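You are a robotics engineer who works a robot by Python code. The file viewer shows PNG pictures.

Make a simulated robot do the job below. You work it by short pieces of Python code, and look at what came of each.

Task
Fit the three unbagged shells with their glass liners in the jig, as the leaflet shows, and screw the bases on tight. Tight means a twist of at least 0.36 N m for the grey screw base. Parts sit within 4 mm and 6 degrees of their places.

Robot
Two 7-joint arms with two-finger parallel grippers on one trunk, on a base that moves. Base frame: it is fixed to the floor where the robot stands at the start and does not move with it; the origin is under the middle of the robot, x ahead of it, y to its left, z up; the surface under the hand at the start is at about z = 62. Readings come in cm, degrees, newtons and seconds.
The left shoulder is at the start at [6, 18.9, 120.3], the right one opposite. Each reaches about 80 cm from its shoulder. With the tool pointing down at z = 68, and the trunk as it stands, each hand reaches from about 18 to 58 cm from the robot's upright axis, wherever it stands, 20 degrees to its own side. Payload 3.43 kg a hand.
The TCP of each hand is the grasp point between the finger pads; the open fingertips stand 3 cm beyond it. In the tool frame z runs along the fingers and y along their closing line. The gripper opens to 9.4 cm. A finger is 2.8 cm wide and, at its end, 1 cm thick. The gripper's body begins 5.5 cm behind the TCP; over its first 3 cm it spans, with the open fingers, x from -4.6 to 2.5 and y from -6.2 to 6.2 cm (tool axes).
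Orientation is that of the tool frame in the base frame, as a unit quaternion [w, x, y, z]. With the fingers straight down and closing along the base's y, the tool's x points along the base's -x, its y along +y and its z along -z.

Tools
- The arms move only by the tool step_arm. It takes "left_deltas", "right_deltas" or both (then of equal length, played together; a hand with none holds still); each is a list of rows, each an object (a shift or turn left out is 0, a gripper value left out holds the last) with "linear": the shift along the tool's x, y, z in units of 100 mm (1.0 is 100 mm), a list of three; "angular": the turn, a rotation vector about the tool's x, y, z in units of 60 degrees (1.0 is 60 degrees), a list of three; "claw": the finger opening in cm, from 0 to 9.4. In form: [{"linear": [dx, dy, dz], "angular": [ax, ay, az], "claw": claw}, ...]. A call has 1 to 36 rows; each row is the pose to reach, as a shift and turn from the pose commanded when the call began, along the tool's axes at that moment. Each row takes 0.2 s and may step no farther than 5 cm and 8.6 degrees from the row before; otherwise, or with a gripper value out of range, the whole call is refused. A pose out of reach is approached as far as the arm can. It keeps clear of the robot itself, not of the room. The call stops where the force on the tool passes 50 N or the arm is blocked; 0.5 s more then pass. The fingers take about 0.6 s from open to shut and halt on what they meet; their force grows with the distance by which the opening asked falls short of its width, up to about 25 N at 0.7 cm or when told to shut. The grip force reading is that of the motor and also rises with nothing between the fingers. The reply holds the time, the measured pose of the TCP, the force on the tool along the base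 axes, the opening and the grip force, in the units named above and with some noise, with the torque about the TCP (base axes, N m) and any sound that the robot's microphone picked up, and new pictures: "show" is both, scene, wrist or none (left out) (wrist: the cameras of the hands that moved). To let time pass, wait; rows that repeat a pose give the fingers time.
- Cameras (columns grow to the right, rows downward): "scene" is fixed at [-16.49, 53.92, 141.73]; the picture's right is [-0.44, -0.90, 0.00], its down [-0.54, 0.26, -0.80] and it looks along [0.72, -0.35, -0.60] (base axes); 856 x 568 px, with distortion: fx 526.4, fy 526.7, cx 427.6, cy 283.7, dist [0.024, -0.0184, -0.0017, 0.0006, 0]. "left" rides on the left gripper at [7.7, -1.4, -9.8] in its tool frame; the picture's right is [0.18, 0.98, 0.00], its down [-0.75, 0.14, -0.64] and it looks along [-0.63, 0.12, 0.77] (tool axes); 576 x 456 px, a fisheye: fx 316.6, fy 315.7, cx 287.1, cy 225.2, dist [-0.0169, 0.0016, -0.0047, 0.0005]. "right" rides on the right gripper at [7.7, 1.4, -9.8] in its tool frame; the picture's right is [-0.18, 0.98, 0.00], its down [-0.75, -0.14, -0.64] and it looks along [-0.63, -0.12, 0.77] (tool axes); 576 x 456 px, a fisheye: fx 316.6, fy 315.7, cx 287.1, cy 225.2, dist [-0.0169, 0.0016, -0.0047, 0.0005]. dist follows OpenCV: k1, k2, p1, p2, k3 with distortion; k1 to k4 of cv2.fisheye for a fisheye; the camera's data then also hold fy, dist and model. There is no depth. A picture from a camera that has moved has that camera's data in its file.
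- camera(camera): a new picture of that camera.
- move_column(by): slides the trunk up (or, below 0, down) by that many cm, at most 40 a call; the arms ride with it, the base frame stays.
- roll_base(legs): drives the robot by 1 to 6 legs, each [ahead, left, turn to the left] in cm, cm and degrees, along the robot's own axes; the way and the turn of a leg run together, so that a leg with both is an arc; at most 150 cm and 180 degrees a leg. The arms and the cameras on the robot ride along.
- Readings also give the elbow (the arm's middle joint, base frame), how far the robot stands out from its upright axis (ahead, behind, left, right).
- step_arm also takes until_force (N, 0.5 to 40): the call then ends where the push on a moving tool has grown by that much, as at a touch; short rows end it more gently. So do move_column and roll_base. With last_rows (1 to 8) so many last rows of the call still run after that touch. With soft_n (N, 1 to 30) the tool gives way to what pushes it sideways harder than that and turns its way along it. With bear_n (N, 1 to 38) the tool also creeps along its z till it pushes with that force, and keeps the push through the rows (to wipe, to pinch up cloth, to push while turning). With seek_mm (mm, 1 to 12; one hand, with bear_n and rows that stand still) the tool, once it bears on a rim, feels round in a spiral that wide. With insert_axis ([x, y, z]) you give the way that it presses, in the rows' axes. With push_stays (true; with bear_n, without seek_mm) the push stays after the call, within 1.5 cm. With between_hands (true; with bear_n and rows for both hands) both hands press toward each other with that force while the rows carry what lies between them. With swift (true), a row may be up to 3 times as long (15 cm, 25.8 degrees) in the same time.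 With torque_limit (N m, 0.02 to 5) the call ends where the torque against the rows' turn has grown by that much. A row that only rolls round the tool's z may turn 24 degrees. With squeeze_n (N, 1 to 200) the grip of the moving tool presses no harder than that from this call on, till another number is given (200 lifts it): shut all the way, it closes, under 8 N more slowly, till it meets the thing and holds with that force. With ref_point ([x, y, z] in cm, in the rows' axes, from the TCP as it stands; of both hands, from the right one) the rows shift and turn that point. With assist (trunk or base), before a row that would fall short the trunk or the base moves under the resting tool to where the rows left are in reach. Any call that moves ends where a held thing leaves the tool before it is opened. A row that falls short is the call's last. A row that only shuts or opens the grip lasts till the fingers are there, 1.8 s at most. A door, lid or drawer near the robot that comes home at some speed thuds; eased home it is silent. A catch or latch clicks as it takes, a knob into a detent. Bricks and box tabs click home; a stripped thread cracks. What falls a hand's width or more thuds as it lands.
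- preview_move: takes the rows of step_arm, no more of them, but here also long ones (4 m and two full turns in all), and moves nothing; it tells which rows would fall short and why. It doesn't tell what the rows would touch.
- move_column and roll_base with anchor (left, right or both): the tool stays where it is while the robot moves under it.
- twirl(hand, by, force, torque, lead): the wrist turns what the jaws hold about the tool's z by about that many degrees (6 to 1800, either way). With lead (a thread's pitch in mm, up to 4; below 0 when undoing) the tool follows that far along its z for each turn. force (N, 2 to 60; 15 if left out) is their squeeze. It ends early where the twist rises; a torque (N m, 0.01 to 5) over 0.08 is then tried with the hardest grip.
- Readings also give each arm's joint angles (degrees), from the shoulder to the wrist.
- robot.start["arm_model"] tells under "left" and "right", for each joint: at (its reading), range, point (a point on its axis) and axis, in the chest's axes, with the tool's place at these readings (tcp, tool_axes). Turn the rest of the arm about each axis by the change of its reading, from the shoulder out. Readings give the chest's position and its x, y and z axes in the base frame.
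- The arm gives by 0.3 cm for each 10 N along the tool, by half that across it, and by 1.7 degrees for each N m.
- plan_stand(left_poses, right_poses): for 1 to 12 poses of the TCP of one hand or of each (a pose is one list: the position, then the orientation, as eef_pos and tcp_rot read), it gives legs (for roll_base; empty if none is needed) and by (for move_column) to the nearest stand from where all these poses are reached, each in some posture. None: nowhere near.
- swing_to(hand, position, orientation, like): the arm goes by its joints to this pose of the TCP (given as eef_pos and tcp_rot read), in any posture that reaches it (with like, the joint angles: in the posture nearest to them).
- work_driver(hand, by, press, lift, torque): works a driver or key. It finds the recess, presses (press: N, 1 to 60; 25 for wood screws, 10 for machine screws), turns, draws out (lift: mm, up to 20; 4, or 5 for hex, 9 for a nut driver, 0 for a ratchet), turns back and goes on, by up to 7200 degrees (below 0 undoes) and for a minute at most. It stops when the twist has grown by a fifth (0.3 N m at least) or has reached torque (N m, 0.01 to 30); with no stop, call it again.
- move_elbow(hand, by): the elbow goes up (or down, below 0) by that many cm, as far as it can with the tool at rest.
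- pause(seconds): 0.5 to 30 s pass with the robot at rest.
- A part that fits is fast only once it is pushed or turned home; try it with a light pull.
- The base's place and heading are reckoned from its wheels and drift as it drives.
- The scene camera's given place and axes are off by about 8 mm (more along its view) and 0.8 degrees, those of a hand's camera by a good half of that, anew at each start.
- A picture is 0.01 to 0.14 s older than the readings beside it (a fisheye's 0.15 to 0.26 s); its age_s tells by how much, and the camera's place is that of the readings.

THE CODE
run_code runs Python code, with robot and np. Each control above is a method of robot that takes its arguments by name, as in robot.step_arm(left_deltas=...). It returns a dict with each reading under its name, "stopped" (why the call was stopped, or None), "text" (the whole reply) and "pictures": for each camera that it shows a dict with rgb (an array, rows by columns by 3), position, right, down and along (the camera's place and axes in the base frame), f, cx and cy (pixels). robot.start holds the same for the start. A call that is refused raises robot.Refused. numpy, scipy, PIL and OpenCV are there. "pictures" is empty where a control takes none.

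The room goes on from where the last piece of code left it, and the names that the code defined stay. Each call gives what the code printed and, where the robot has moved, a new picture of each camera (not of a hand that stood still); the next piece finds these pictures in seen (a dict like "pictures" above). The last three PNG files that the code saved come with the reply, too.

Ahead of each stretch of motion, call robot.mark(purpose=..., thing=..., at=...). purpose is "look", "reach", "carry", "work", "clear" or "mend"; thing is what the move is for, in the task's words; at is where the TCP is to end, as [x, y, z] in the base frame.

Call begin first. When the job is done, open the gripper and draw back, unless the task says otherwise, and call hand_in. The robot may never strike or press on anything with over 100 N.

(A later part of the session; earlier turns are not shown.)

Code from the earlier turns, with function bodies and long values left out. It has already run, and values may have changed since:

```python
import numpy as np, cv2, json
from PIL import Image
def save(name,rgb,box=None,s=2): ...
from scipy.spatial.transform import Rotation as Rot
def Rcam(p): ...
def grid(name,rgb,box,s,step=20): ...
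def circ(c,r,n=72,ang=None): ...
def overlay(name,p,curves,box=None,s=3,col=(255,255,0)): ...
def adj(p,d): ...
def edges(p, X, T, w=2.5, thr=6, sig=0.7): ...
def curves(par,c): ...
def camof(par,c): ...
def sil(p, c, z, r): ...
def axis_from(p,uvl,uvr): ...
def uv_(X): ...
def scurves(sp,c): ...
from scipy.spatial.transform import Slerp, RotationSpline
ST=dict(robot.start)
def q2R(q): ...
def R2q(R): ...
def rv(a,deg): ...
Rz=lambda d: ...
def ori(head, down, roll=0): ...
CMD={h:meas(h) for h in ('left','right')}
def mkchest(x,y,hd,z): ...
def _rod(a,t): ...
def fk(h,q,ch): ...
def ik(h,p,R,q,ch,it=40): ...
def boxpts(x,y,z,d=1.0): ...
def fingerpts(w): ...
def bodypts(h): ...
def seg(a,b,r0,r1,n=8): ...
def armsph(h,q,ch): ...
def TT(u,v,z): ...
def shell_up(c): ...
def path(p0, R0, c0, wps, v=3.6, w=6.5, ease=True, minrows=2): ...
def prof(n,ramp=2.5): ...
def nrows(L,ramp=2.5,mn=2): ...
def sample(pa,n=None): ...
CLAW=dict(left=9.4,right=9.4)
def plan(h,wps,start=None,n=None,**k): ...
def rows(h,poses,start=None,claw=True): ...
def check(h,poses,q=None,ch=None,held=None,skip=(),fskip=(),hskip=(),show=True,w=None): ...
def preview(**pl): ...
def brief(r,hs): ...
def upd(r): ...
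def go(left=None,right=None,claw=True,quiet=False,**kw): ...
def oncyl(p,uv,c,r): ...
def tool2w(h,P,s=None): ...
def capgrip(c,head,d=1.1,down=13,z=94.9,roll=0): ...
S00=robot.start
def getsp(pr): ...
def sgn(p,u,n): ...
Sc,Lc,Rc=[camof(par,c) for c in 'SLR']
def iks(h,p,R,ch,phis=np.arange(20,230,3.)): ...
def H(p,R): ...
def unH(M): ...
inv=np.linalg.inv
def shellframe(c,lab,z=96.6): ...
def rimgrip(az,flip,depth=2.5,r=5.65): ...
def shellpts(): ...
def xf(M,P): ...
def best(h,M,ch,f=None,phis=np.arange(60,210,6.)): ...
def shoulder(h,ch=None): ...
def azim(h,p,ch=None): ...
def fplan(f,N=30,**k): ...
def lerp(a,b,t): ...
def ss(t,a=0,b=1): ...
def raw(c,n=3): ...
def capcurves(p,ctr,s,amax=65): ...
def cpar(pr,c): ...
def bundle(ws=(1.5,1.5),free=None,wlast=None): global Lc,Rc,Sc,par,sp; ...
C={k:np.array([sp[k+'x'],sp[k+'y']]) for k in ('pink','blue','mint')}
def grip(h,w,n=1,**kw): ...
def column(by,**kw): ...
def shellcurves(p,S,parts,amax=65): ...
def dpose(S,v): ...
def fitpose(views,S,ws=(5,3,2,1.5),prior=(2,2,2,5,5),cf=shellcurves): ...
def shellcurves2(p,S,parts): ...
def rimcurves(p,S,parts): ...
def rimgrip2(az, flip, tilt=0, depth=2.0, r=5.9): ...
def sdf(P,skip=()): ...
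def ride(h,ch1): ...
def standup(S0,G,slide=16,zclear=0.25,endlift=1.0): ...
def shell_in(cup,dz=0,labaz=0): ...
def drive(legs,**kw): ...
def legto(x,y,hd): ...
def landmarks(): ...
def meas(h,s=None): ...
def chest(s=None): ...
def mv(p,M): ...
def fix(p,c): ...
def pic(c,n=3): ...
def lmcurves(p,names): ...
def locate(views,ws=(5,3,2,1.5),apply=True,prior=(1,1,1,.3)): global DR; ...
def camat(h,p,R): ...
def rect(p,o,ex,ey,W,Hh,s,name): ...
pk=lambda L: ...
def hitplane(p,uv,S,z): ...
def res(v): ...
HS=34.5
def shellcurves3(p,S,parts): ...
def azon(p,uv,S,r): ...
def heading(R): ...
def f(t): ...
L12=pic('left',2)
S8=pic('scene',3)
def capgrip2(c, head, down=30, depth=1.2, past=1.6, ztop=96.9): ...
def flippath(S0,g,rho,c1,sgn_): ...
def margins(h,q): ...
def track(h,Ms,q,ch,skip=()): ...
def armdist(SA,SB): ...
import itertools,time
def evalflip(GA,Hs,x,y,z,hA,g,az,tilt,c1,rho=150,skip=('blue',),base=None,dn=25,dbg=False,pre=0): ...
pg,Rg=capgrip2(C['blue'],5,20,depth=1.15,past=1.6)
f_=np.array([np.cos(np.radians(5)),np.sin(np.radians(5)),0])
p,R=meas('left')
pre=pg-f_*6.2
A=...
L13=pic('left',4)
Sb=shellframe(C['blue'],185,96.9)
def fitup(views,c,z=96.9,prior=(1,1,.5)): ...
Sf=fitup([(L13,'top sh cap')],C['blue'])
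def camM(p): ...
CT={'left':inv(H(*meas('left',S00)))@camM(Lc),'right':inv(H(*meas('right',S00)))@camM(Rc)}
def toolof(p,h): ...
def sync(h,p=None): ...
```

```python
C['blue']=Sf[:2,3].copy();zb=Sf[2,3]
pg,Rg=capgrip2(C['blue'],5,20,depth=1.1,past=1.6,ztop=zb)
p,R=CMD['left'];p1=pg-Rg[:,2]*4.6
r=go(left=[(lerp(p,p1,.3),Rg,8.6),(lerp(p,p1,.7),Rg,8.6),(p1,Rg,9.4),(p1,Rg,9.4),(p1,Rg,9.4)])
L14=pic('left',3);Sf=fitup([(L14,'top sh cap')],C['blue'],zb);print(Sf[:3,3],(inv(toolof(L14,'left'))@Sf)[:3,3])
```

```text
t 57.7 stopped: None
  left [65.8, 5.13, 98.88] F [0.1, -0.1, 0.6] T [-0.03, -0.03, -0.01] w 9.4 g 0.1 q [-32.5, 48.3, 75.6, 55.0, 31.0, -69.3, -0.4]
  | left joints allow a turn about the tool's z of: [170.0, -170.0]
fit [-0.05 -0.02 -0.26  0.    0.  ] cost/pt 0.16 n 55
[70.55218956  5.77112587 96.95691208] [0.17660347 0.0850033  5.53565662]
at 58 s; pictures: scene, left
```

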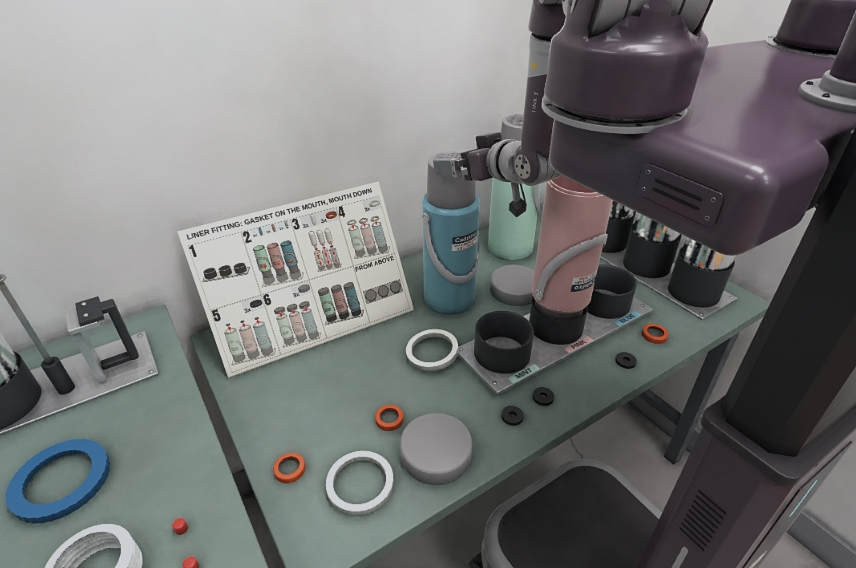

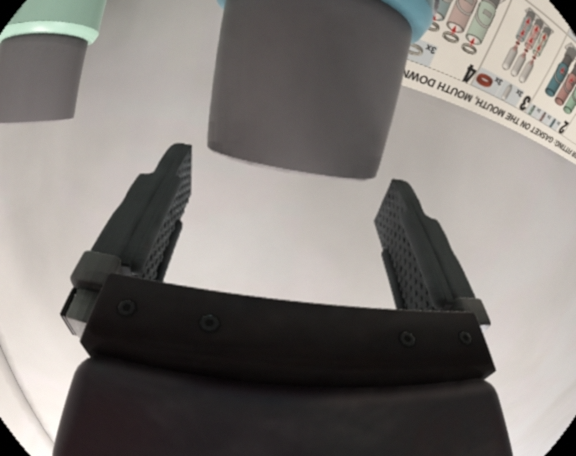

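```python
def rel(h,d,rot=None,claw=None):
    p,R=CMD[h];return (p+R@np.array(d,float),R if rot is None else R@Rot.from_rotvec(np.radians(rot)).as_matrix(),CLAW[h] if claw is None else claw)
sync('left',L14)
r=go(left=plan('left',[rel('left',[-0.16,0.07,3.4])],v=0.9))
L15=pic('left',3);S15=pic('scene',3)
Sf=fitpose([(L15,'top sh cap')],shellframe(C['blue'],180,96.85),ws=(5,3,2),prior=(1,1,.5,2,2),cf=shellcurves3);print(Sf[:3,3],(inv(toolof(L15,'left'))@Sf)[:3,3])
save('a.png',L15['rgb'],(140,60,440,280),4.5)
print(np.abs(S15['rgb'].astype(float)-S8['rgb'])[215:300,415:485].mean(),np.abs(S15['rgb'].astype(float)-S8['rgb'])[400:480,400:470].mean())
```

```text
t 59.2 stopped: None
  left [68.75, 5.34, 98.11] F [-1.1, -0.6, 4.2] T [0.01, -0.09, 0.03] w 9.4 g 0.1 q [-29.5, 53.7, 70.9, 50.1, 28.9, -65.8, -2.5]
  | left joints allow a turn about the tool's z of: [170.0, -180.0]
fit [-0.22  0.04 -0.03 -0.12  0.84] cost/pt 0.32 n 39
[70.72543899  5.82910959 96.88324202] [0.45864071 0.05866438 2.56609842]
11.764425770308124 2.064404761904762
at 59 s; pictures: scene, left, a.png
```

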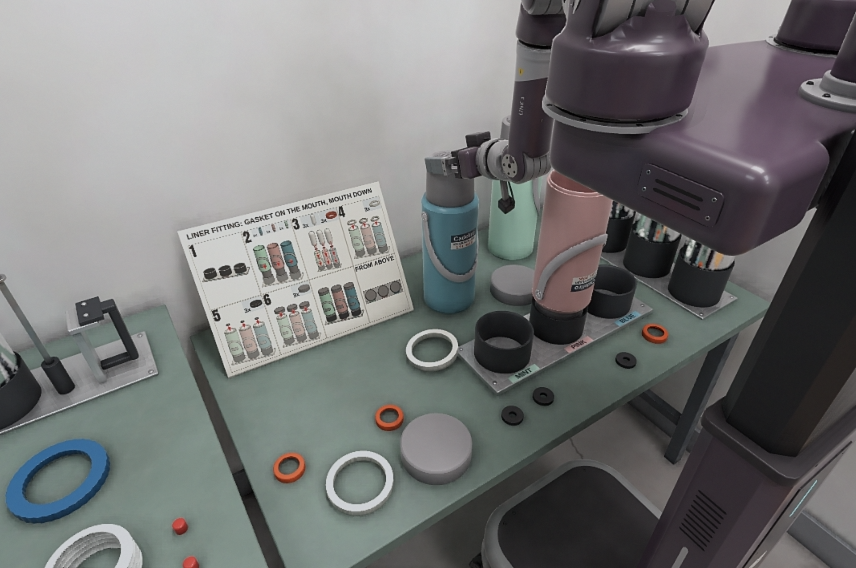

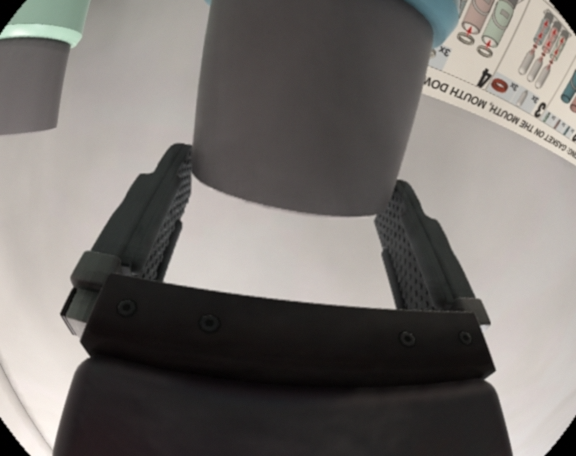

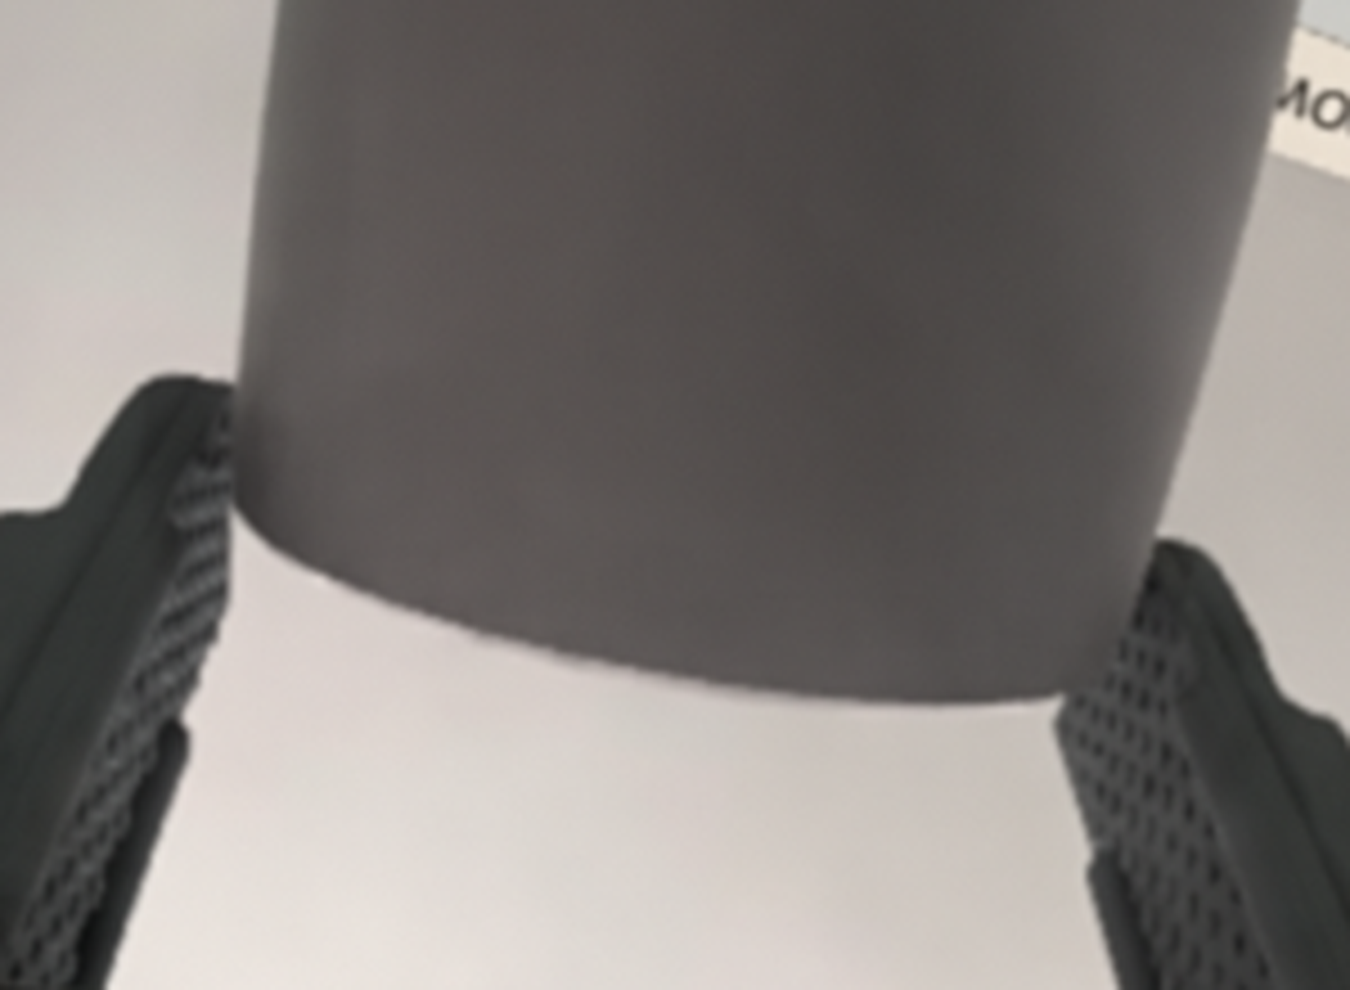

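```python
p,R=CMD['left']
A=[(p+[0,0,.35],R,9.4),(p+[0,0,.7],R,9.4),(p+[0,0,.7]+R[:,2]*.1,R,9.4)]+[(p+[0,0,.7]+R[:,2]*s,R,9.4) for s in (.45,.85,1.15,1.3)]
r=go(left=A)
L16=pic('left',3)
Sf=fitpose([(L16,'top cap')],shellframe(C['blue'],180,96.85),ws=(5,3,2),prior=(1,1,.5,2,2),cf=shellcurves3);print(Sf[:3,3],(inv(toolof(L16,'left'))@Sf)[:3,3])
save('a.png',L16['rgb'],(140,60,440,280),4.5)
```

```text
t 60.9 stopped: None
  left [70.03, 5.4, 98.69] F [-1.2, -0.2, 10.9] T [0.08, -0.25, 0.01] w 9.41 g 0.5 q [-28.5, 54.1, 69.3, 49.3, 28.3, -64.4, -3.6]
  | left joints allow a turn about the tool's z of: [170.0, -180.0]
fit [-0.38  0.13  0.05 -0.25  1.31] cost/pt 0.40 n 33
[70.88802249  5.92342992 96.79978703] [1.33794093 0.2688251  1.68610844]
at 61 s; pictures: scene, left, a.png
```

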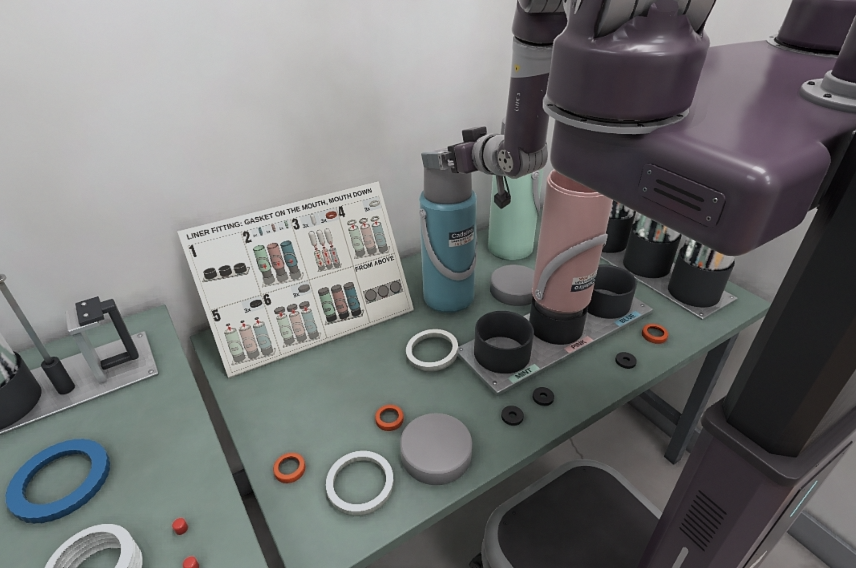

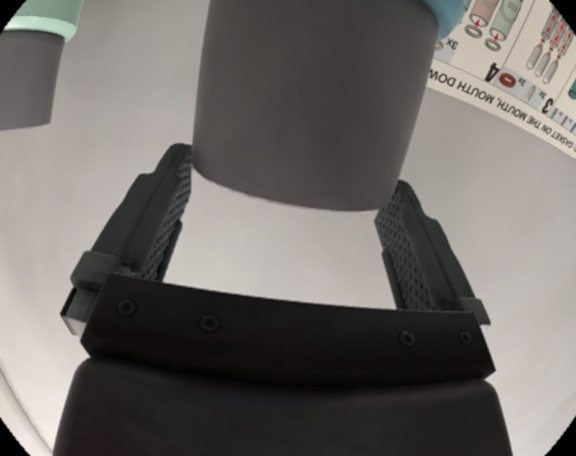

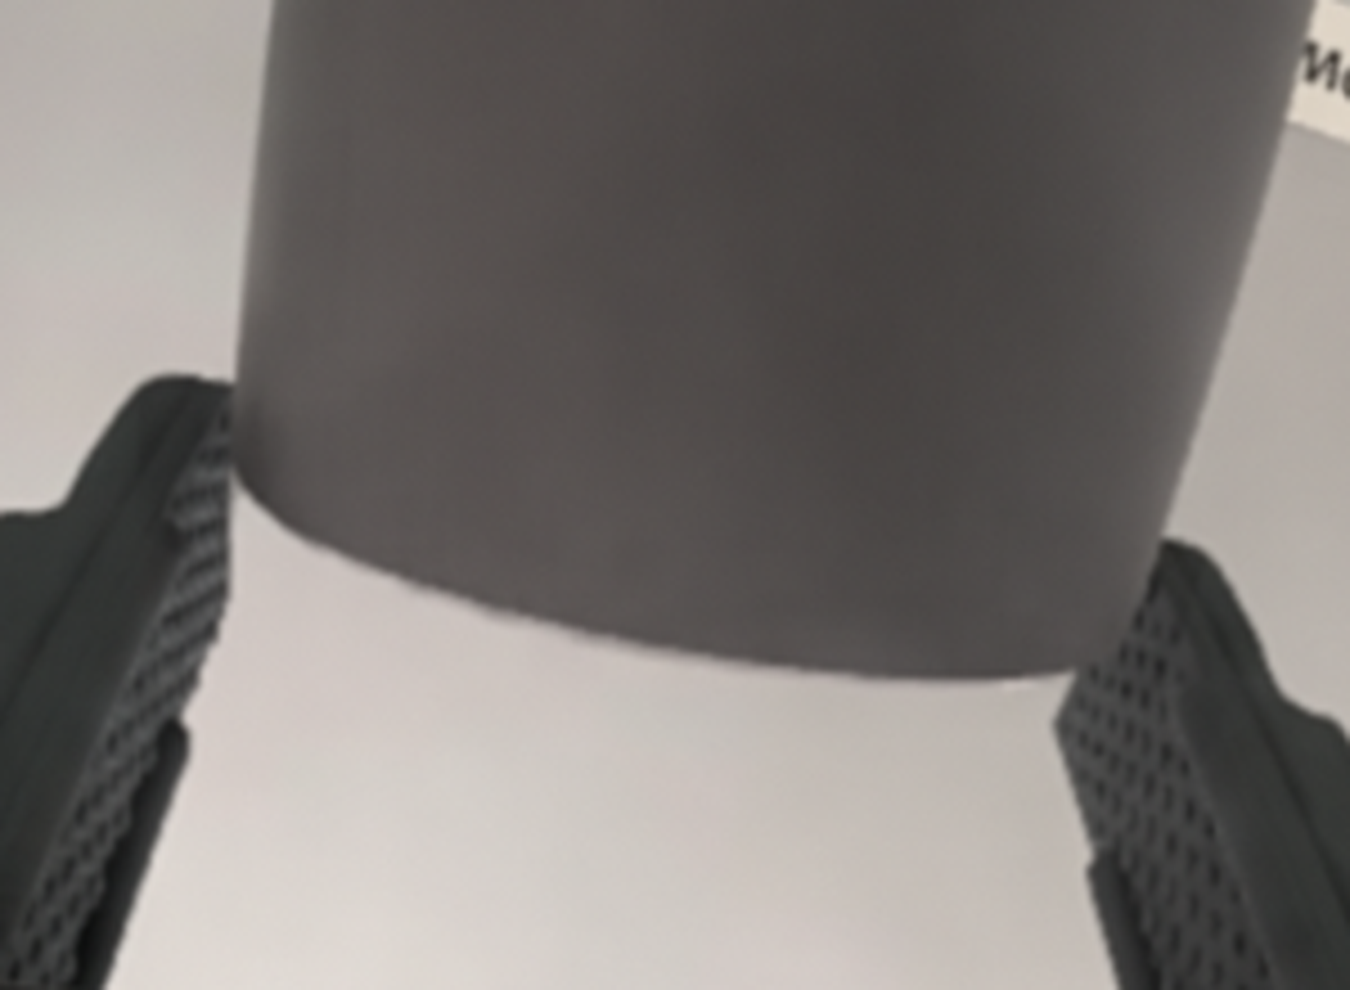

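```python
p,R=CMD['left'];print(p,meas('left')[0])
for d in ([-0.25,-0.08,-0.35],[-0.3,-0.1,-0.75]):
    r=go(left=[(p+d,R,9.4)]*3,quiet=True);print(r['stopped'],meas('left')[0].round(2),r['left_wrist_force'],r['left_torque'],r['left_width'],r['left_grasp_force'])
L17=pic('left',3)
Sf=fitpose([(L17,'top cap')],shellframe(C['blue'],180,96.85),ws=(5,3,2),prior=(1,1,.5,2,2),cf=shellcurves3);print(Sf[:3,3],(inv(toolof(L17,'left'))@Sf)[:3,3])
save('a.png',L17['rgb'],(140,60,440,280),4.5)
```

```text
[69.88626596  5.6997885  98.25966056] [69.70472979  5.59397851 98.69      ]
None [69.55  5.53 98.43] [-2.4, 0.7, 12.4] [0.06, -0.29, 0.07] 9.41 0.3
None [69.42  5.37 98.19] [-2.0, 0.1, 16.9] [0.03, -0.39, 0.01] 9.41 0.4
fit [-0.4   0.07 -0.14 -1.    2.42] cost/pt 0.39 n 23
[70.90674908  5.86174498 96.99456611] [0.65261935 0.22416153 1.70995304]
at 62 s; pictures: scene, left, a.png
```

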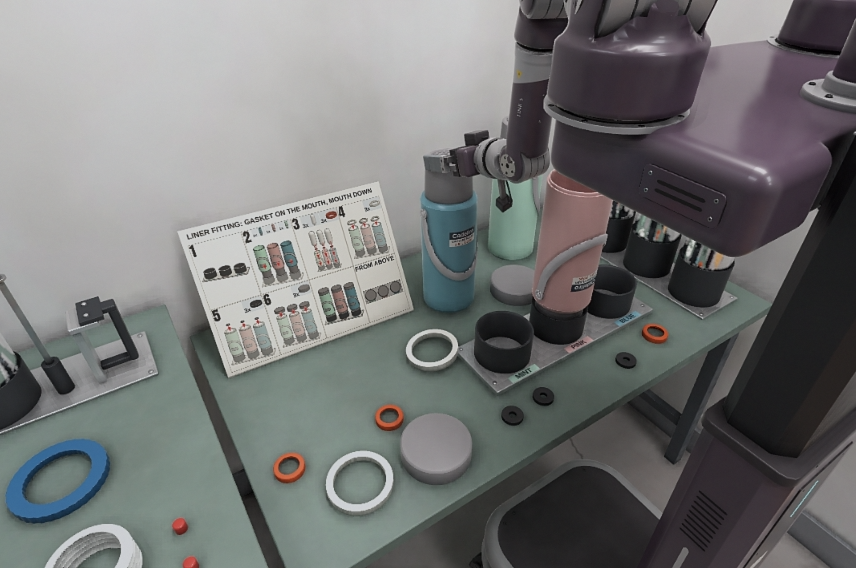

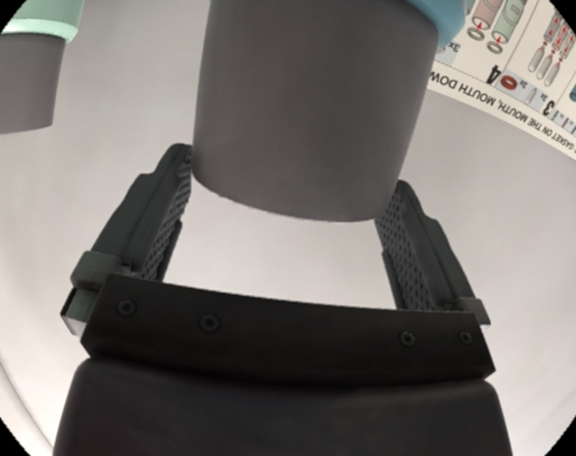

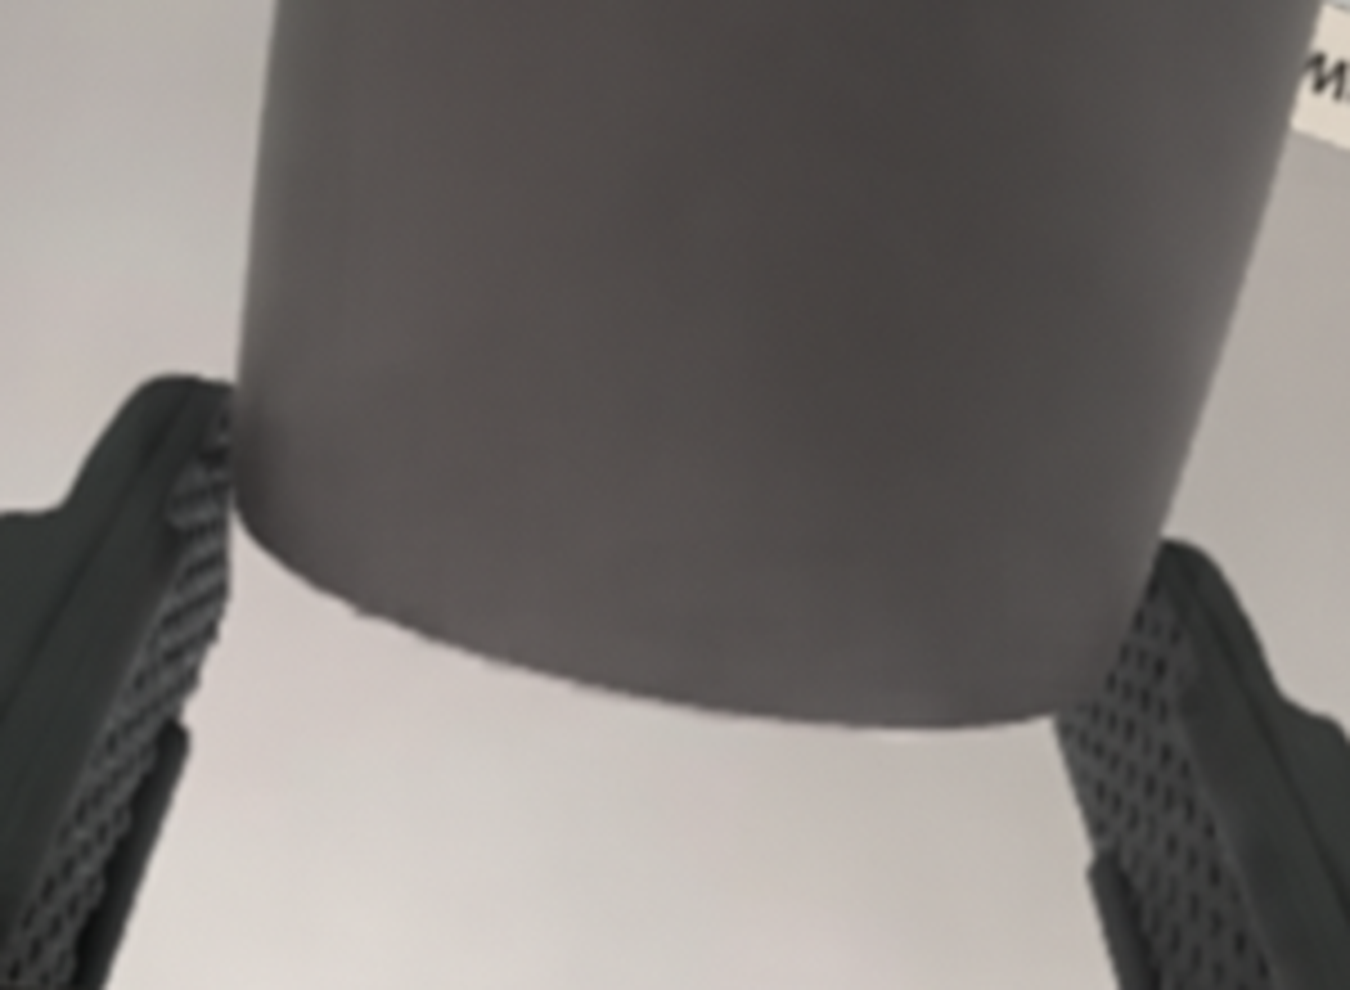

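```python
p,R=CMD['left']
r=go(left=[(p+[-0.15,0,-0.3],R,9.4)]*3,quiet=True);print(meas('left')[0].round(2),r['left_wrist_force'],r['left_torque'])
pm=meas('left')[0];p,R=CMD['left']
r=go(left=[(p+[0,0,.35],R,0),(p+[0,0,.7],R,0),(p+[0,0,.7],R,0),(p+[0,0,.7],R,0)])
p,R=CMD['left'];L18=pic('left',3)
for a in (-1.2,-2.4):
    r=go(left=[(p,rv(f_,a)@R,0)]*3,quiet=True);print(a,meas('left')[0].round(2),r['left_wrist_force'],r['left_torque'],r['left_width'],np.degrees(Rot.from_matrix(meas('left')[1]@R.T).as_rotvec()).round(2))
L19=pic('left',3)
Image.fromarray(np.hstack([L18['rgb'][:280,140:460],L19['rgb'][:280,140:460]])).resize((1440,630),Image.BICUBIC).save('a.png')
for L in (L18,L19):
    Sf=fitpose([(L,'top cap')],shellframe(C['blue']+[.3,.1],180,96.85),ws=(5,3,2),prior=(1,1,.5,2,2),cf=shellcurves3);print((inv(toolof(L,'left'))@Sf)[:3,2:].T.round(3))
```

```text
[69.4   5.4  97.75] [-1.4, -0.2, 14.7] [0.05, -0.37, 0.01]
t 64.2 stopped: None
  left [69.46, 5.33, 97.86] F [0.1, 0.4, -2.6] T [-0.02, 0.09, 0.01] w 9.36 g 24.0 q [-29.0, 54.8, 69.5, 49.4, 28.7, -64.3, -3.3]
  | left joints allow a turn about the tool's z of: [170.0, -180.0]
-1.2 [69.22  5.51 97.87] [0.2, -0.2, -2.4] [0.01, 0.03, 0.0] 9.36 [-0.51 -0.24  0.24]
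-2.4 [69.24  5.52 97.81] [-0.2, 0.1, -2.7] [-0.02, 0.05, -0.01] 9.36 [-1.77 -0.39  0.05]
fit [-0.31  0.06 -0.07 -0.4   1.  ] cost/pt 0.56 n 39
[[0.942 0.007 0.335]
 [0.095 0.165 2.077]]
fit [ 0.21  0.13 -0.04  1.73 -0.74] cost/pt 0.44 n 30
[[0.936 0.006 0.353]
 [0.555 0.299 1.491]]
at 66 s; pictures: scene, left, a.png
```

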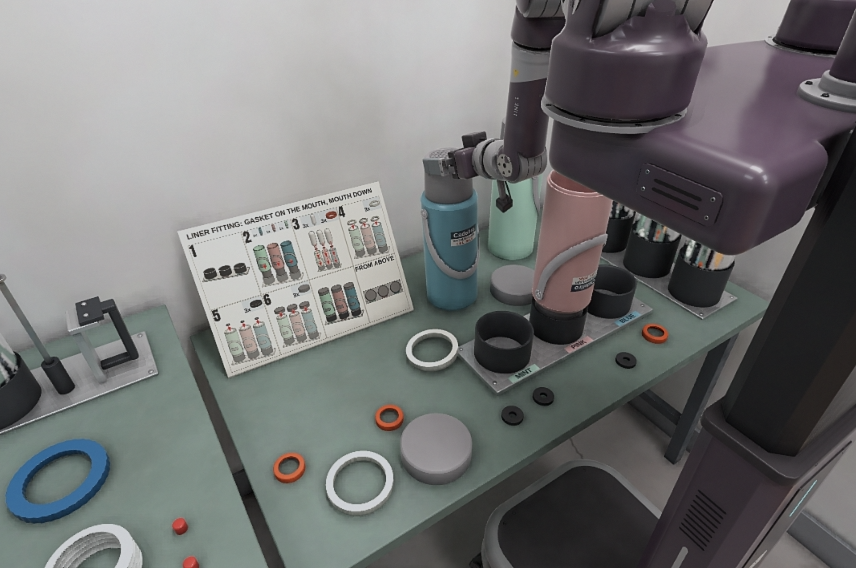

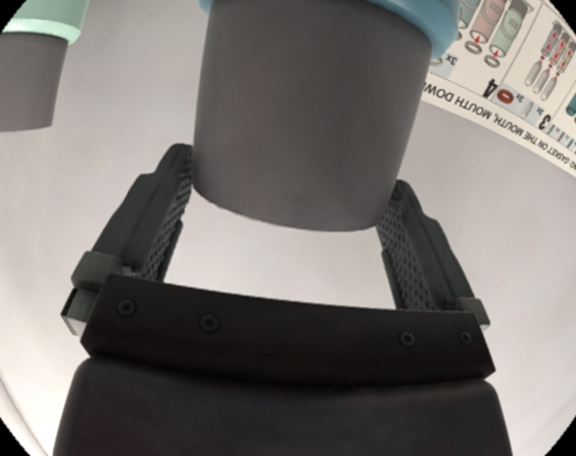

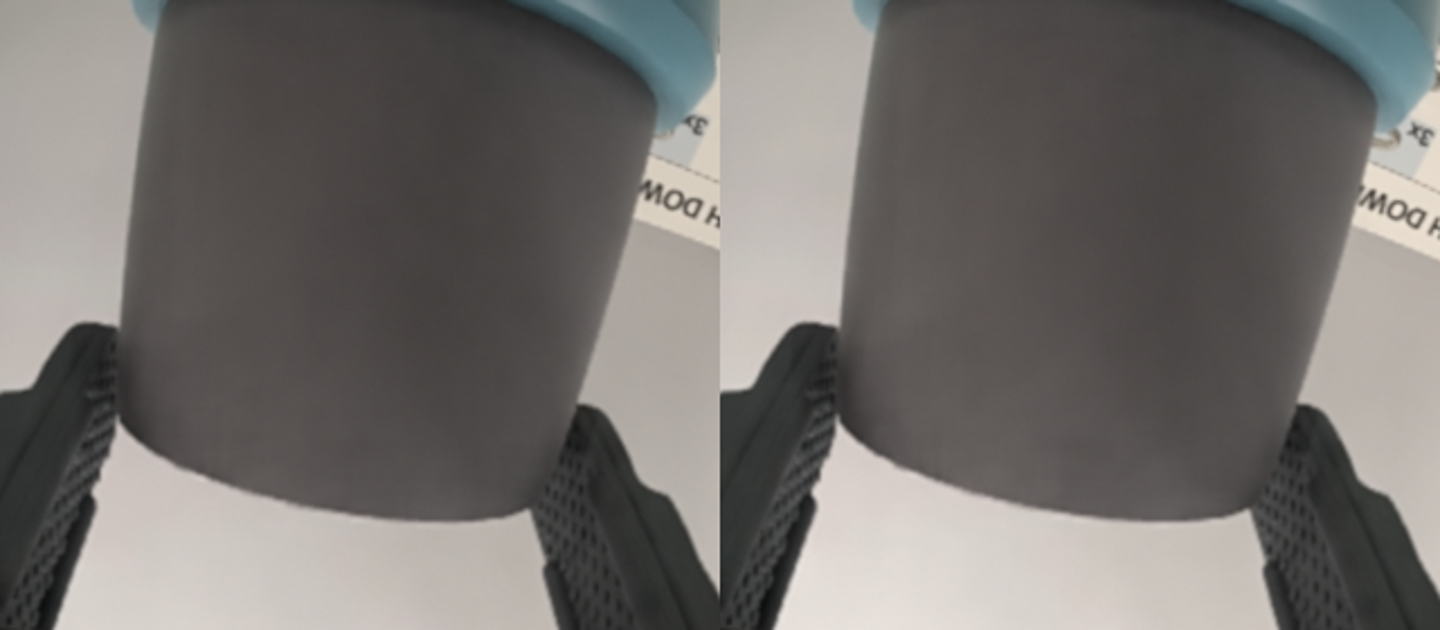

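```python
r=go(left=[(p-[0,0,.3],R,0),(p-[0,0,.55],R,0),(p-[0,0,.55],R,0)],quiet=True);print(meas('left')[0].round(2),r['left_wrist_force'],r['left_torque'])
p2=p-[0,0,.55]
if r['left_wrist_force'][2]<4:
    p2=p-[0,0,.8];r=go(left=[(p2,R,0)]*2,quiet=True);print(meas('left')[0].round(2),r['left_wrist_force'],r['left_torque'])
for a in (-1.5,-3):
    r=go(left=[(p2,rv(f_,a)@R,0)]*3,quiet=True);print(a,meas('left')[0].round(2),r['left_wrist_force'],r['left_torque'],r['left_width'],np.degrees(Rot.from_matrix(meas('left')[1]@R.T).as_rotvec()).round(2))
L20=pic('left',3)
Image.fromarray(np.hstack([L18['rgb'][:280,140:460],L20['rgb'][:280,140:460]])).resize((1440,630),Image.BICUBIC).save('a.png')
```

```text
[69.28  5.32 97.74] [-2.4, -0.1, 8.9] [-0.09, -0.17, -0.03]
-1.5 [69.25  5.55 97.61] [-1.7, 0.9, 8.2] [0.47, -0.2, 0.06] 9.36 [-0.47 -1.07  0.24]
-3 [69.26  5.56 97.58] [-0.6, 0.3, 6.2] [0.49, -0.19, 0.1] 9.34 [-1.61 -1.05 -0.14]
at 68 s; pictures: scene, a.png
```

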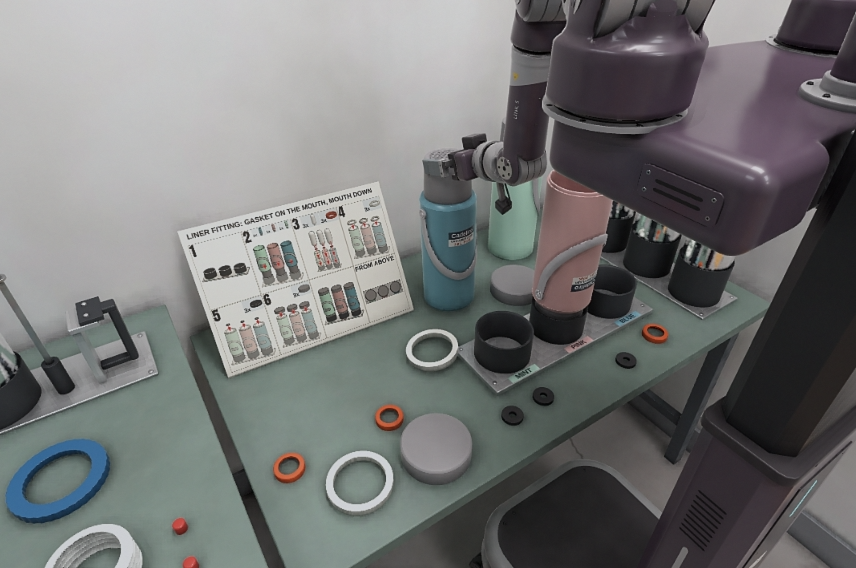

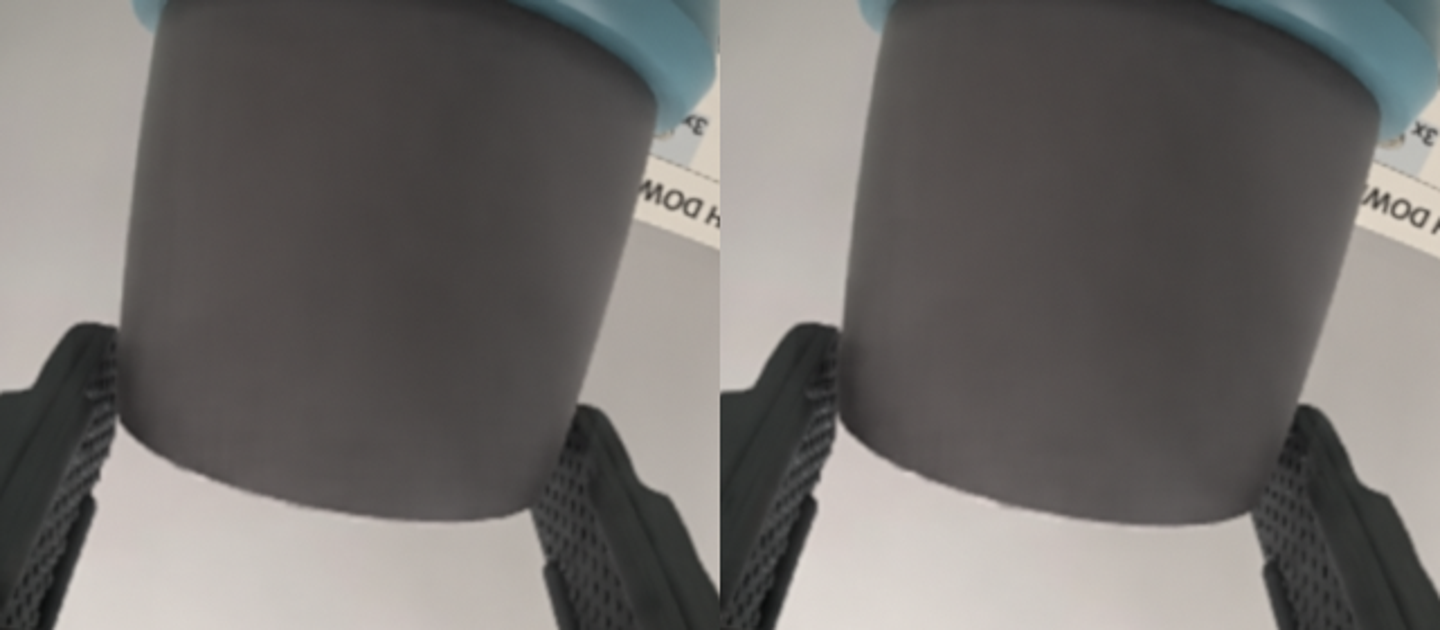

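```python
Sb=fitpose([(L20,'top sh cap'),(pic('scene'),'sh body')],shellframe(C['blue']+[.3,.1],185,96.75),ws=(5,3,2),prior=(1,1,.2,1,1),cf=shellcurves3)
GA=inv(Sb)@toolof(L20,'left');print(Sb.round(3),inv(GA).round(3))
def lean(c,psi,ang,lab):
    # shell with cap up, rim centre at c, open end swung toward heading psi
    d=np.array([np.cos(np.radians(psi)),np.sin(np.radians(psi)),0]);ax=np.cross([0,0,-1.],d);R=rv(ax,ang)@shellframe((0,0),lab)[:3,:3]
    return H(np.array(c,float)-R[:,2]*HS,R),ax
def evalH(GA,Hs,c,psi,ang,side,cend,base=(18,-4,6.5),skip=('blue',),labrel=0):
    ch=mkchest(*base,Hs);S0,ax=lean(c,psi,ang,psi+270+labrel)
    a=best('left',S0@GA,ch,lambda q:abs(q[4])<120,np.arange(40,200,8.))
    if a[0]<3: return None
    mA,cA,QA,SA=track('left',[S0@GA],a[1],ch,skip);res=[]
    d=S0[:3,:3].T@np.array([np.cos(np.radians(psi)),np.sin(np.radians(psi)),0])*side;az=np.degrees(np.arctan2(d[1],d[0]))
    for fl in (1,-1):
        G=rimgrip2(az,fl,0,2.3,5.8);b=best('right',S0@G,ch,lambda q:q[5]<0 and q[1]<115,np.arange(80,160,4.))
        if b[0]<2: continue
        pre=S0@H([0,0,7],np.eye(3))@G;m0,c0,_,_=track('right',[pre],b[1],ch,skip)
        M0=S0@G;Ms=[H(lerp(M0[:3,3],cend,t),rv(ax,(180-ang)*t)@M0[:3,:3]) for t in np.linspace(0,1,16)]
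        mB,cB,QB,SB=track('right',Ms,b[1],ch,skip);hp=xf(inv(G),shellpts());ch_=min(min(d.min() for d in sdf(xf(M,hp),skip).values()) for M in Ms)
        res.append((round(min(mA,m0,margins('right',b[1]))),round(mB),round(min(cA,cB,c0,ch_),1),round(armdist(SA,SB[:1]),1),fl,QA[0].round(0),QB[0].round(0),QB[-1].round(0)))
    return max(res,key=lambda a:min(a[0],a[1])) if res else None
out=[];t0=time.time()
for Hs,x,y,z,psi,side in itertools.product((114,122,130),(52,58),(16,24),(102,110,118),(215,230),(1,-1)):
    r_=evalH(GA,Hs,(x,y,z),psi,20,side,np.array([x-2,y-2,103.]))
    if r_: out.append((r_[:5],(Hs,x,y,z,psi,side),r_[5:]))
out.sort(key=lambda a:-min(a[0][0],a[0][1]+5,3*a[0][2]));print(time.time()-t0,len(out))
for o in out[:16]: print([float(v) for v in o[0]],o[1],*o[2])
```

```text
fit [-0.29  0.01 -0.07  0.65 -0.04] cost/pt 0.65 n 79
[[-9.9600e-01 -8.7000e-02  2.0000e-03  7.1094e+01]
 [-8.7000e-02  9.9600e-01 -1.1000e-02  5.9310e+00]
 [-1.0000e-03 -1.1000e-02 -1.0000e+00  9.6824e+01]
 [ 0.0000e+00  0.0000e+00  0.0000e+00  1.0000e+00]] [[ 0.332 -0.019  0.943  0.144]
 [-0.002  1.     0.021  0.217]
 [-0.943 -0.009  0.332  1.948]
 [ 0.     0.     0.     1.   ]]
2.669069290161133 14
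[0.0, 0.0, 0.6, 14.5, 1.0] (114, 58, 16, 118, 230, -1) [  34.   23.   13.   20. -106.  -98.  146.] [ -43.   55.   62.   11.    0. -108.  -90.] [-44.  37.   5.  83.   0.  55. -90.]
[0.0, 2.0, 0.6, 14.7, 1.0] (122, 58, 16, 118, 230, -1) [  34.    5.   28.   48. -108.  -91.  123.] [ -43.   75.   49.    8.    0. -112.  -90.] [-44.  26.  49.  51.   0.  53. -90.]
[0.0, 0.0, -0.6, 14.7, 1.0] (114, 58, 16, 110, 230, -1) [  34.    5.   28.   48. -108.  -91.  123.] [ -43.   75.   49.    8.    0. -112.  -90.] [-44.  37.   4.  83.   0.  55. -90.]
[3.0, -10.0, 3.9, 10.5, 1.0] (114, 52, 24, 110, 230, -1) [  48.   13.   18.   49. -106. -104.  118.] [ -54.   88.   28.   13.    4. -108.  -99.] [ -56.   40.   -8.  124.   94.   -2. -172.]
[3.0, -10.0, 5.8, 10.5, 1.0] (122, 52, 24, 118, 230, -1) [  48.   13.   18.   49. -106. -104.  118.] [ -54.   88.   28.   13.    4. -108.  -99.] [ -55.   48.   -5.  118.   94.   -1. -172.]
[-10.0, -10.0, 4.0, 12.3, 1.0] (114, 52, 16, 118, 230, -1) [  40.    5.   21.   38. -105. -102.  136.] [ -49.   44.   76.   12.    2. -112.  -95.] [-50.  44. -20. 107.   0.  49. -84.]
[-10.0, -10.0, -1.3, 15.9, 1.0] (114, 58, 16, 102, 215, -1) [  29.   12.   38.   38. -108.  -99.  112.] [ -44.  104.   20.    8.    6. -113. -102.] [ -45.   44.  -20.  135.   99.   -3. -172.]
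[-10.0, 0.0, -1.6, 16.0, 1.0] (114, 58, 16, 102, 230, -1) [  34.   -2.   37.   61. -108.  -86.  107.] [ -43.  104.   20.    8.    0. -112.  -90.] [-44.  37.   5.  83.   0.  55. -90.]
[-10.0, -10.0, -0.3, 14.6, 1.0] (114, 58, 16, 110, 215, -1) [  29.   25.   18.   30. -105. -103.  127.] [ -44.   75.   49.    8.    6. -113. -102.] [ -45.   45.  -25.  136.   99.   -3. -172.]
[-10.0, -10.0, -0.2, 15.9, 1.0] (122, 58, 16, 110, 215, -1) [  29.   12.   38.   38. -108.  -99.  112.] [ -44.  104.   20.    8.    6. -113. -102.] [ -45.   47.   -6.  123.   98.   -2. -172.]
[-10.0, 3.0, -0.4, 16.0, 1.0] (122, 58, 16, 110, 230, -1) [  34.   -2.   37.   61. -108.  -86.  107.] [ -43.  104.   20.    8.    0. -112.  -90.] [-44.  28.  46.  55.   0.  52. -90.]
[-10.0, -10.0, -0.2, 14.6, 1.0] (122, 58, 16, 118, 215, -1) [  29.   25.   18.   30. -105. -103.  127.] [ -44.   75.   49.    8.    6. -113. -102.] [ -45.   50.  -14.  126.   98.   -2. -172.]
[-10.0, -10.0, -0.2, 15.9, 1.0] (130, 58, 16, 118, 215, -1) [  29.   12.   38.   38. -108.  -99.  112.] [ -44.  104.   20.    8.    6. -113. -102.] [ -44.   58.   -6.  116.   98.   -1. -172.]
[-10.0, 3.0, 0.6, 16.0, 1.0] (130, 58, 16, 118, 230, -1) [  34.   -2.   37.   61. -108.  -86.  107.] [ -43.  104.   20.    8.    0. -112.  -90.] [-44.  38.  47.  52.   0.  44. -90.]
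at 68 s; pictures: none, as the robot has not moved
```

```python
def evalH(GA,Hs,c,psi,ang,side,cend,base=(18,-4,6.5),skip=('blue',),labrel=0,tilt=0):
    ch=mkchest(*base,Hs);S0,ax=lean(c,psi,ang,psi+270+labrel)
    a=best('left',S0@GA,ch,lambda q:abs(q[4])<130 and q[5]<0,np.arange(40,200,8.))
    if a[0]<3: return None
    mA,cA,QA,SA=track('left',[S0@GA],a[1],ch,skip);res=[]
    d=S0[:3,:3].T@np.array([np.cos(np.radians(psi)),np.sin(np.radians(psi)),0])*side;az=np.degrees(np.arctan2(d[1],d[0]))
    for fl in (1,-1):
        G=rimgrip2(az,fl,tilt,2.3,5.8);b=best('right',S0@G,ch,lambda q:q[5]<0 and q[1]<115,np.arange(80,160,4.))
        if b[0]<2: continue
        pre=S0@H([0,0,7],np.eye(3))@G;m0,c0,_,_=track('right',[pre],b[1],ch,skip)
        M0=S0@G;Ms=[H(lerp(M0[:3,3],cend,t),rv(ax,(150-ang)*t)@M0[:3,:3]) for t in np.linspace(0,1,16)]
        mB,cB,QB,SB=track('right',Ms,b[1],ch,skip);hp=xf(inv(G),shellpts());ch_=min(min(d.min() for d in sdf(xf(M,hp),skip).values()) for M in Ms)
        res.append((round(min(mA,m0,margins('right',b[1]))),round(mB),round(min(cA,cB,c0,ch_),1),round(armdist(SA,SB[:1]),1),fl,QA[0].round(0),QB[0].round(0),QB[-1].round(0)))
    return max(res,key=lambda a:min(a[0],a[1])) if res else None
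out=[];t0=time.time()
for base,Hs,r_0,az_,z in itertools.product(((8,4,6.5),(4,10,6.5),(10,12,6.5),(10,4,20)),(106,114,122),(52,58,64),(30,40,50),(100,108)):
    sh_=shoulder('right',mkchest(*base,Hs));x,y=sh_[:2]+r_0*np.array([np.cos(np.radians(az_)),np.sin(np.radians(az_))])
    r_=evalH(GA,Hs,(x,y,z),180+az_,28,-1,np.array([x-2,y-2,106.]),base=base)
    if r_: out.append((r_[:5],(base,Hs,r_0,az_,round(x),round(y),z),r_[5:]))
out.sort(key=lambda a:-min(a[0][0],a[0][1]+5,3*a[0][2]));print(time.time()-t0,len(out))
for o in out[:16]: print([float(v) for v in o[0]],o[1],*o[2])
```

```text
2.516780138015747 20
[1.0, 5.0, 6.8, 14.6, 1.0] ((8, 4, 6.5), 106, 52, 50, 49, 26, 100) [  36.   23.   23.   33. -106.  -95.  130.] [ -44.   78.   44.   15.    0. -108.  -90.] [-44.   2.  37.  77.  -0.  35. -90.]
[1.0, 7.0, 8.3, 14.6, 1.0] ((8, 4, 6.5), 114, 52, 50, 49, 26, 108) [  36.   23.   23.   33. -106.  -95.  130.] [ -44.   78.   44.   15.    0. -108.  -90.] [-44.   7.  39.  84.  -0.  20. -89.]
[1.0, 5.0, 4.9, 14.6, 1.0] ((4, 10, 6.5), 106, 52, 50, 45, 32, 100) [  36.   23.   23.   33. -106.  -95.  130.] [ -44.   78.   44.   15.    0. -108.  -90.] [-44.   2.  37.  77.  -0.  35. -90.]
[1.0, 7.0, 11.8, 14.6, 1.0] ((4, 10, 6.5), 114, 52, 50, 45, 32, 108) [  36.   23.   23.   33. -106.  -95.  130.] [ -44.   78.   44.   15.    0. -108.  -90.] [-44.   7.  39.  84.  -0.  20. -89.]
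[1.0, 5.0, 5.5, 14.6, 1.0] ((10, 12, 6.5), 106, 52, 50, 51, 34, 100) [  36.   23.   23.   33. -106.  -95.  130.] [ -44.   78.   44.   15.    0. -108.  -90.] [-44.   2.  37.  77.  -0.  35. -90.]
[1.0, 7.0, 6.1, 14.6, 1.0] ((10, 12, 6.5), 114, 52, 50, 51, 34, 108) [  36.   23.   23.   33. -106.  -95.  130.] [ -44.   78.   44.   15.    0. -108.  -90.] [-44.   7.  39.  84.  -0.  20. -89.]
[-10.0, 3.0, 0.1, 18.9, 1.0] ((8, 4, 6.5), 114, 52, 40, 56, 19, 100) [  22.   40.   14.   34. -107.  -89.  123.] [ -34.  109.   10.   17.    0. -108.  -90.] [-33.  14.  26.  93.   1.  18. -91.]
[-10.0, 3.0, 6.8, 16.2, 1.0] ((8, 4, 6.5), 114, 52, 50, 49, 26, 100) [  36.   16.   35.   45. -107.  -90.  114.] [ -44.  109.   10.   17.    0. -108.  -90.] [-44.  13.  28.  91.  -0.  18. -89.]
[-10.0, 3.0, 0.3, 18.9, 1.0] ((8, 4, 6.5), 122, 52, 40, 56, 19, 108) [  22.   40.   14.   34. -107.  -89.  123.] [ -34.  109.   10.   17.    0. -108.  -90.] [-33.  21.  31.  92.   2.   5. -92.]
[-10.0, 3.0, 8.3, 16.2, 1.0] ((8, 4, 6.5), 122, 52, 50, 49, 26, 108) [  36.   16.   35.   45. -107.  -90.  114.] [ -44.  109.   10.   17.    0. -108.  -90.] [-44.  20.  33.  91.  -1.   6. -89.]
[-10.0, 3.0, 2.7, 18.9, 1.0] ((4, 10, 6.5), 114, 52, 40, 52, 25, 100) [  22.   40.   14.   34. -107.  -89.  123.] [ -34.  109.   10.   17.    0. -108.  -90.] [-33.  14.  26.  93.   1.  18. -91.]
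[-10.0, 3.0, 5.2, 16.2, 1.0] ((4, 10, 6.5), 114, 52, 50, 45, 32, 100) [  36.   16.   35.   45. -107.  -90.  114.] [ -44.  109.   10.   17.    0. -108.  -90.] [-44.  13.  28.  91.  -0.  18. -89.]
[-10.0, 3.0, 3.5, 18.9, 1.0] ((4, 10, 6.5), 122, 52, 40, 52, 25, 108) [  22.   40.   14.   34. -107.  -89.  123.] [ -34.  109.   10.   17.    0. -108.  -90.] [-33.  21.  31.  92.   2.   5. -92.]
[-10.0, 3.0, 11.8, 16.2, 1.0] ((4, 10, 6.5), 122, 52, 50, 45, 32, 108) [  36.   16.   35.   45. -107.  -90.  114.] [ -44.  109.   10.   17.    0. -108.  -90.] [-44.  20.  33.  91.  -1.   6. -89.]
[-10.0, 3.0, 0.1, 18.9, 1.0] ((10, 12, 6.5), 114, 52, 40, 58, 27, 100) [  22.   40.   14.   34. -107.  -89.  123.] [ -34.  109.   10.   17.    0. -108.  -90.] [-33.  14.  26.  93.   1.  18. -91.]
[-10.0, 3.0, 5.5, 16.2, 1.0] ((10, 12, 6.5), 114, 52, 50, 51, 34, 100) [  36.   16.   35.   45. -107.  -90.  114.] [ -44.  109.   10.   17.    0. -108.  -90.] [-44.  13.  28.  91.  -0.  18. -89.]
at 68 s; pictures: none, as the robot has not moved
```

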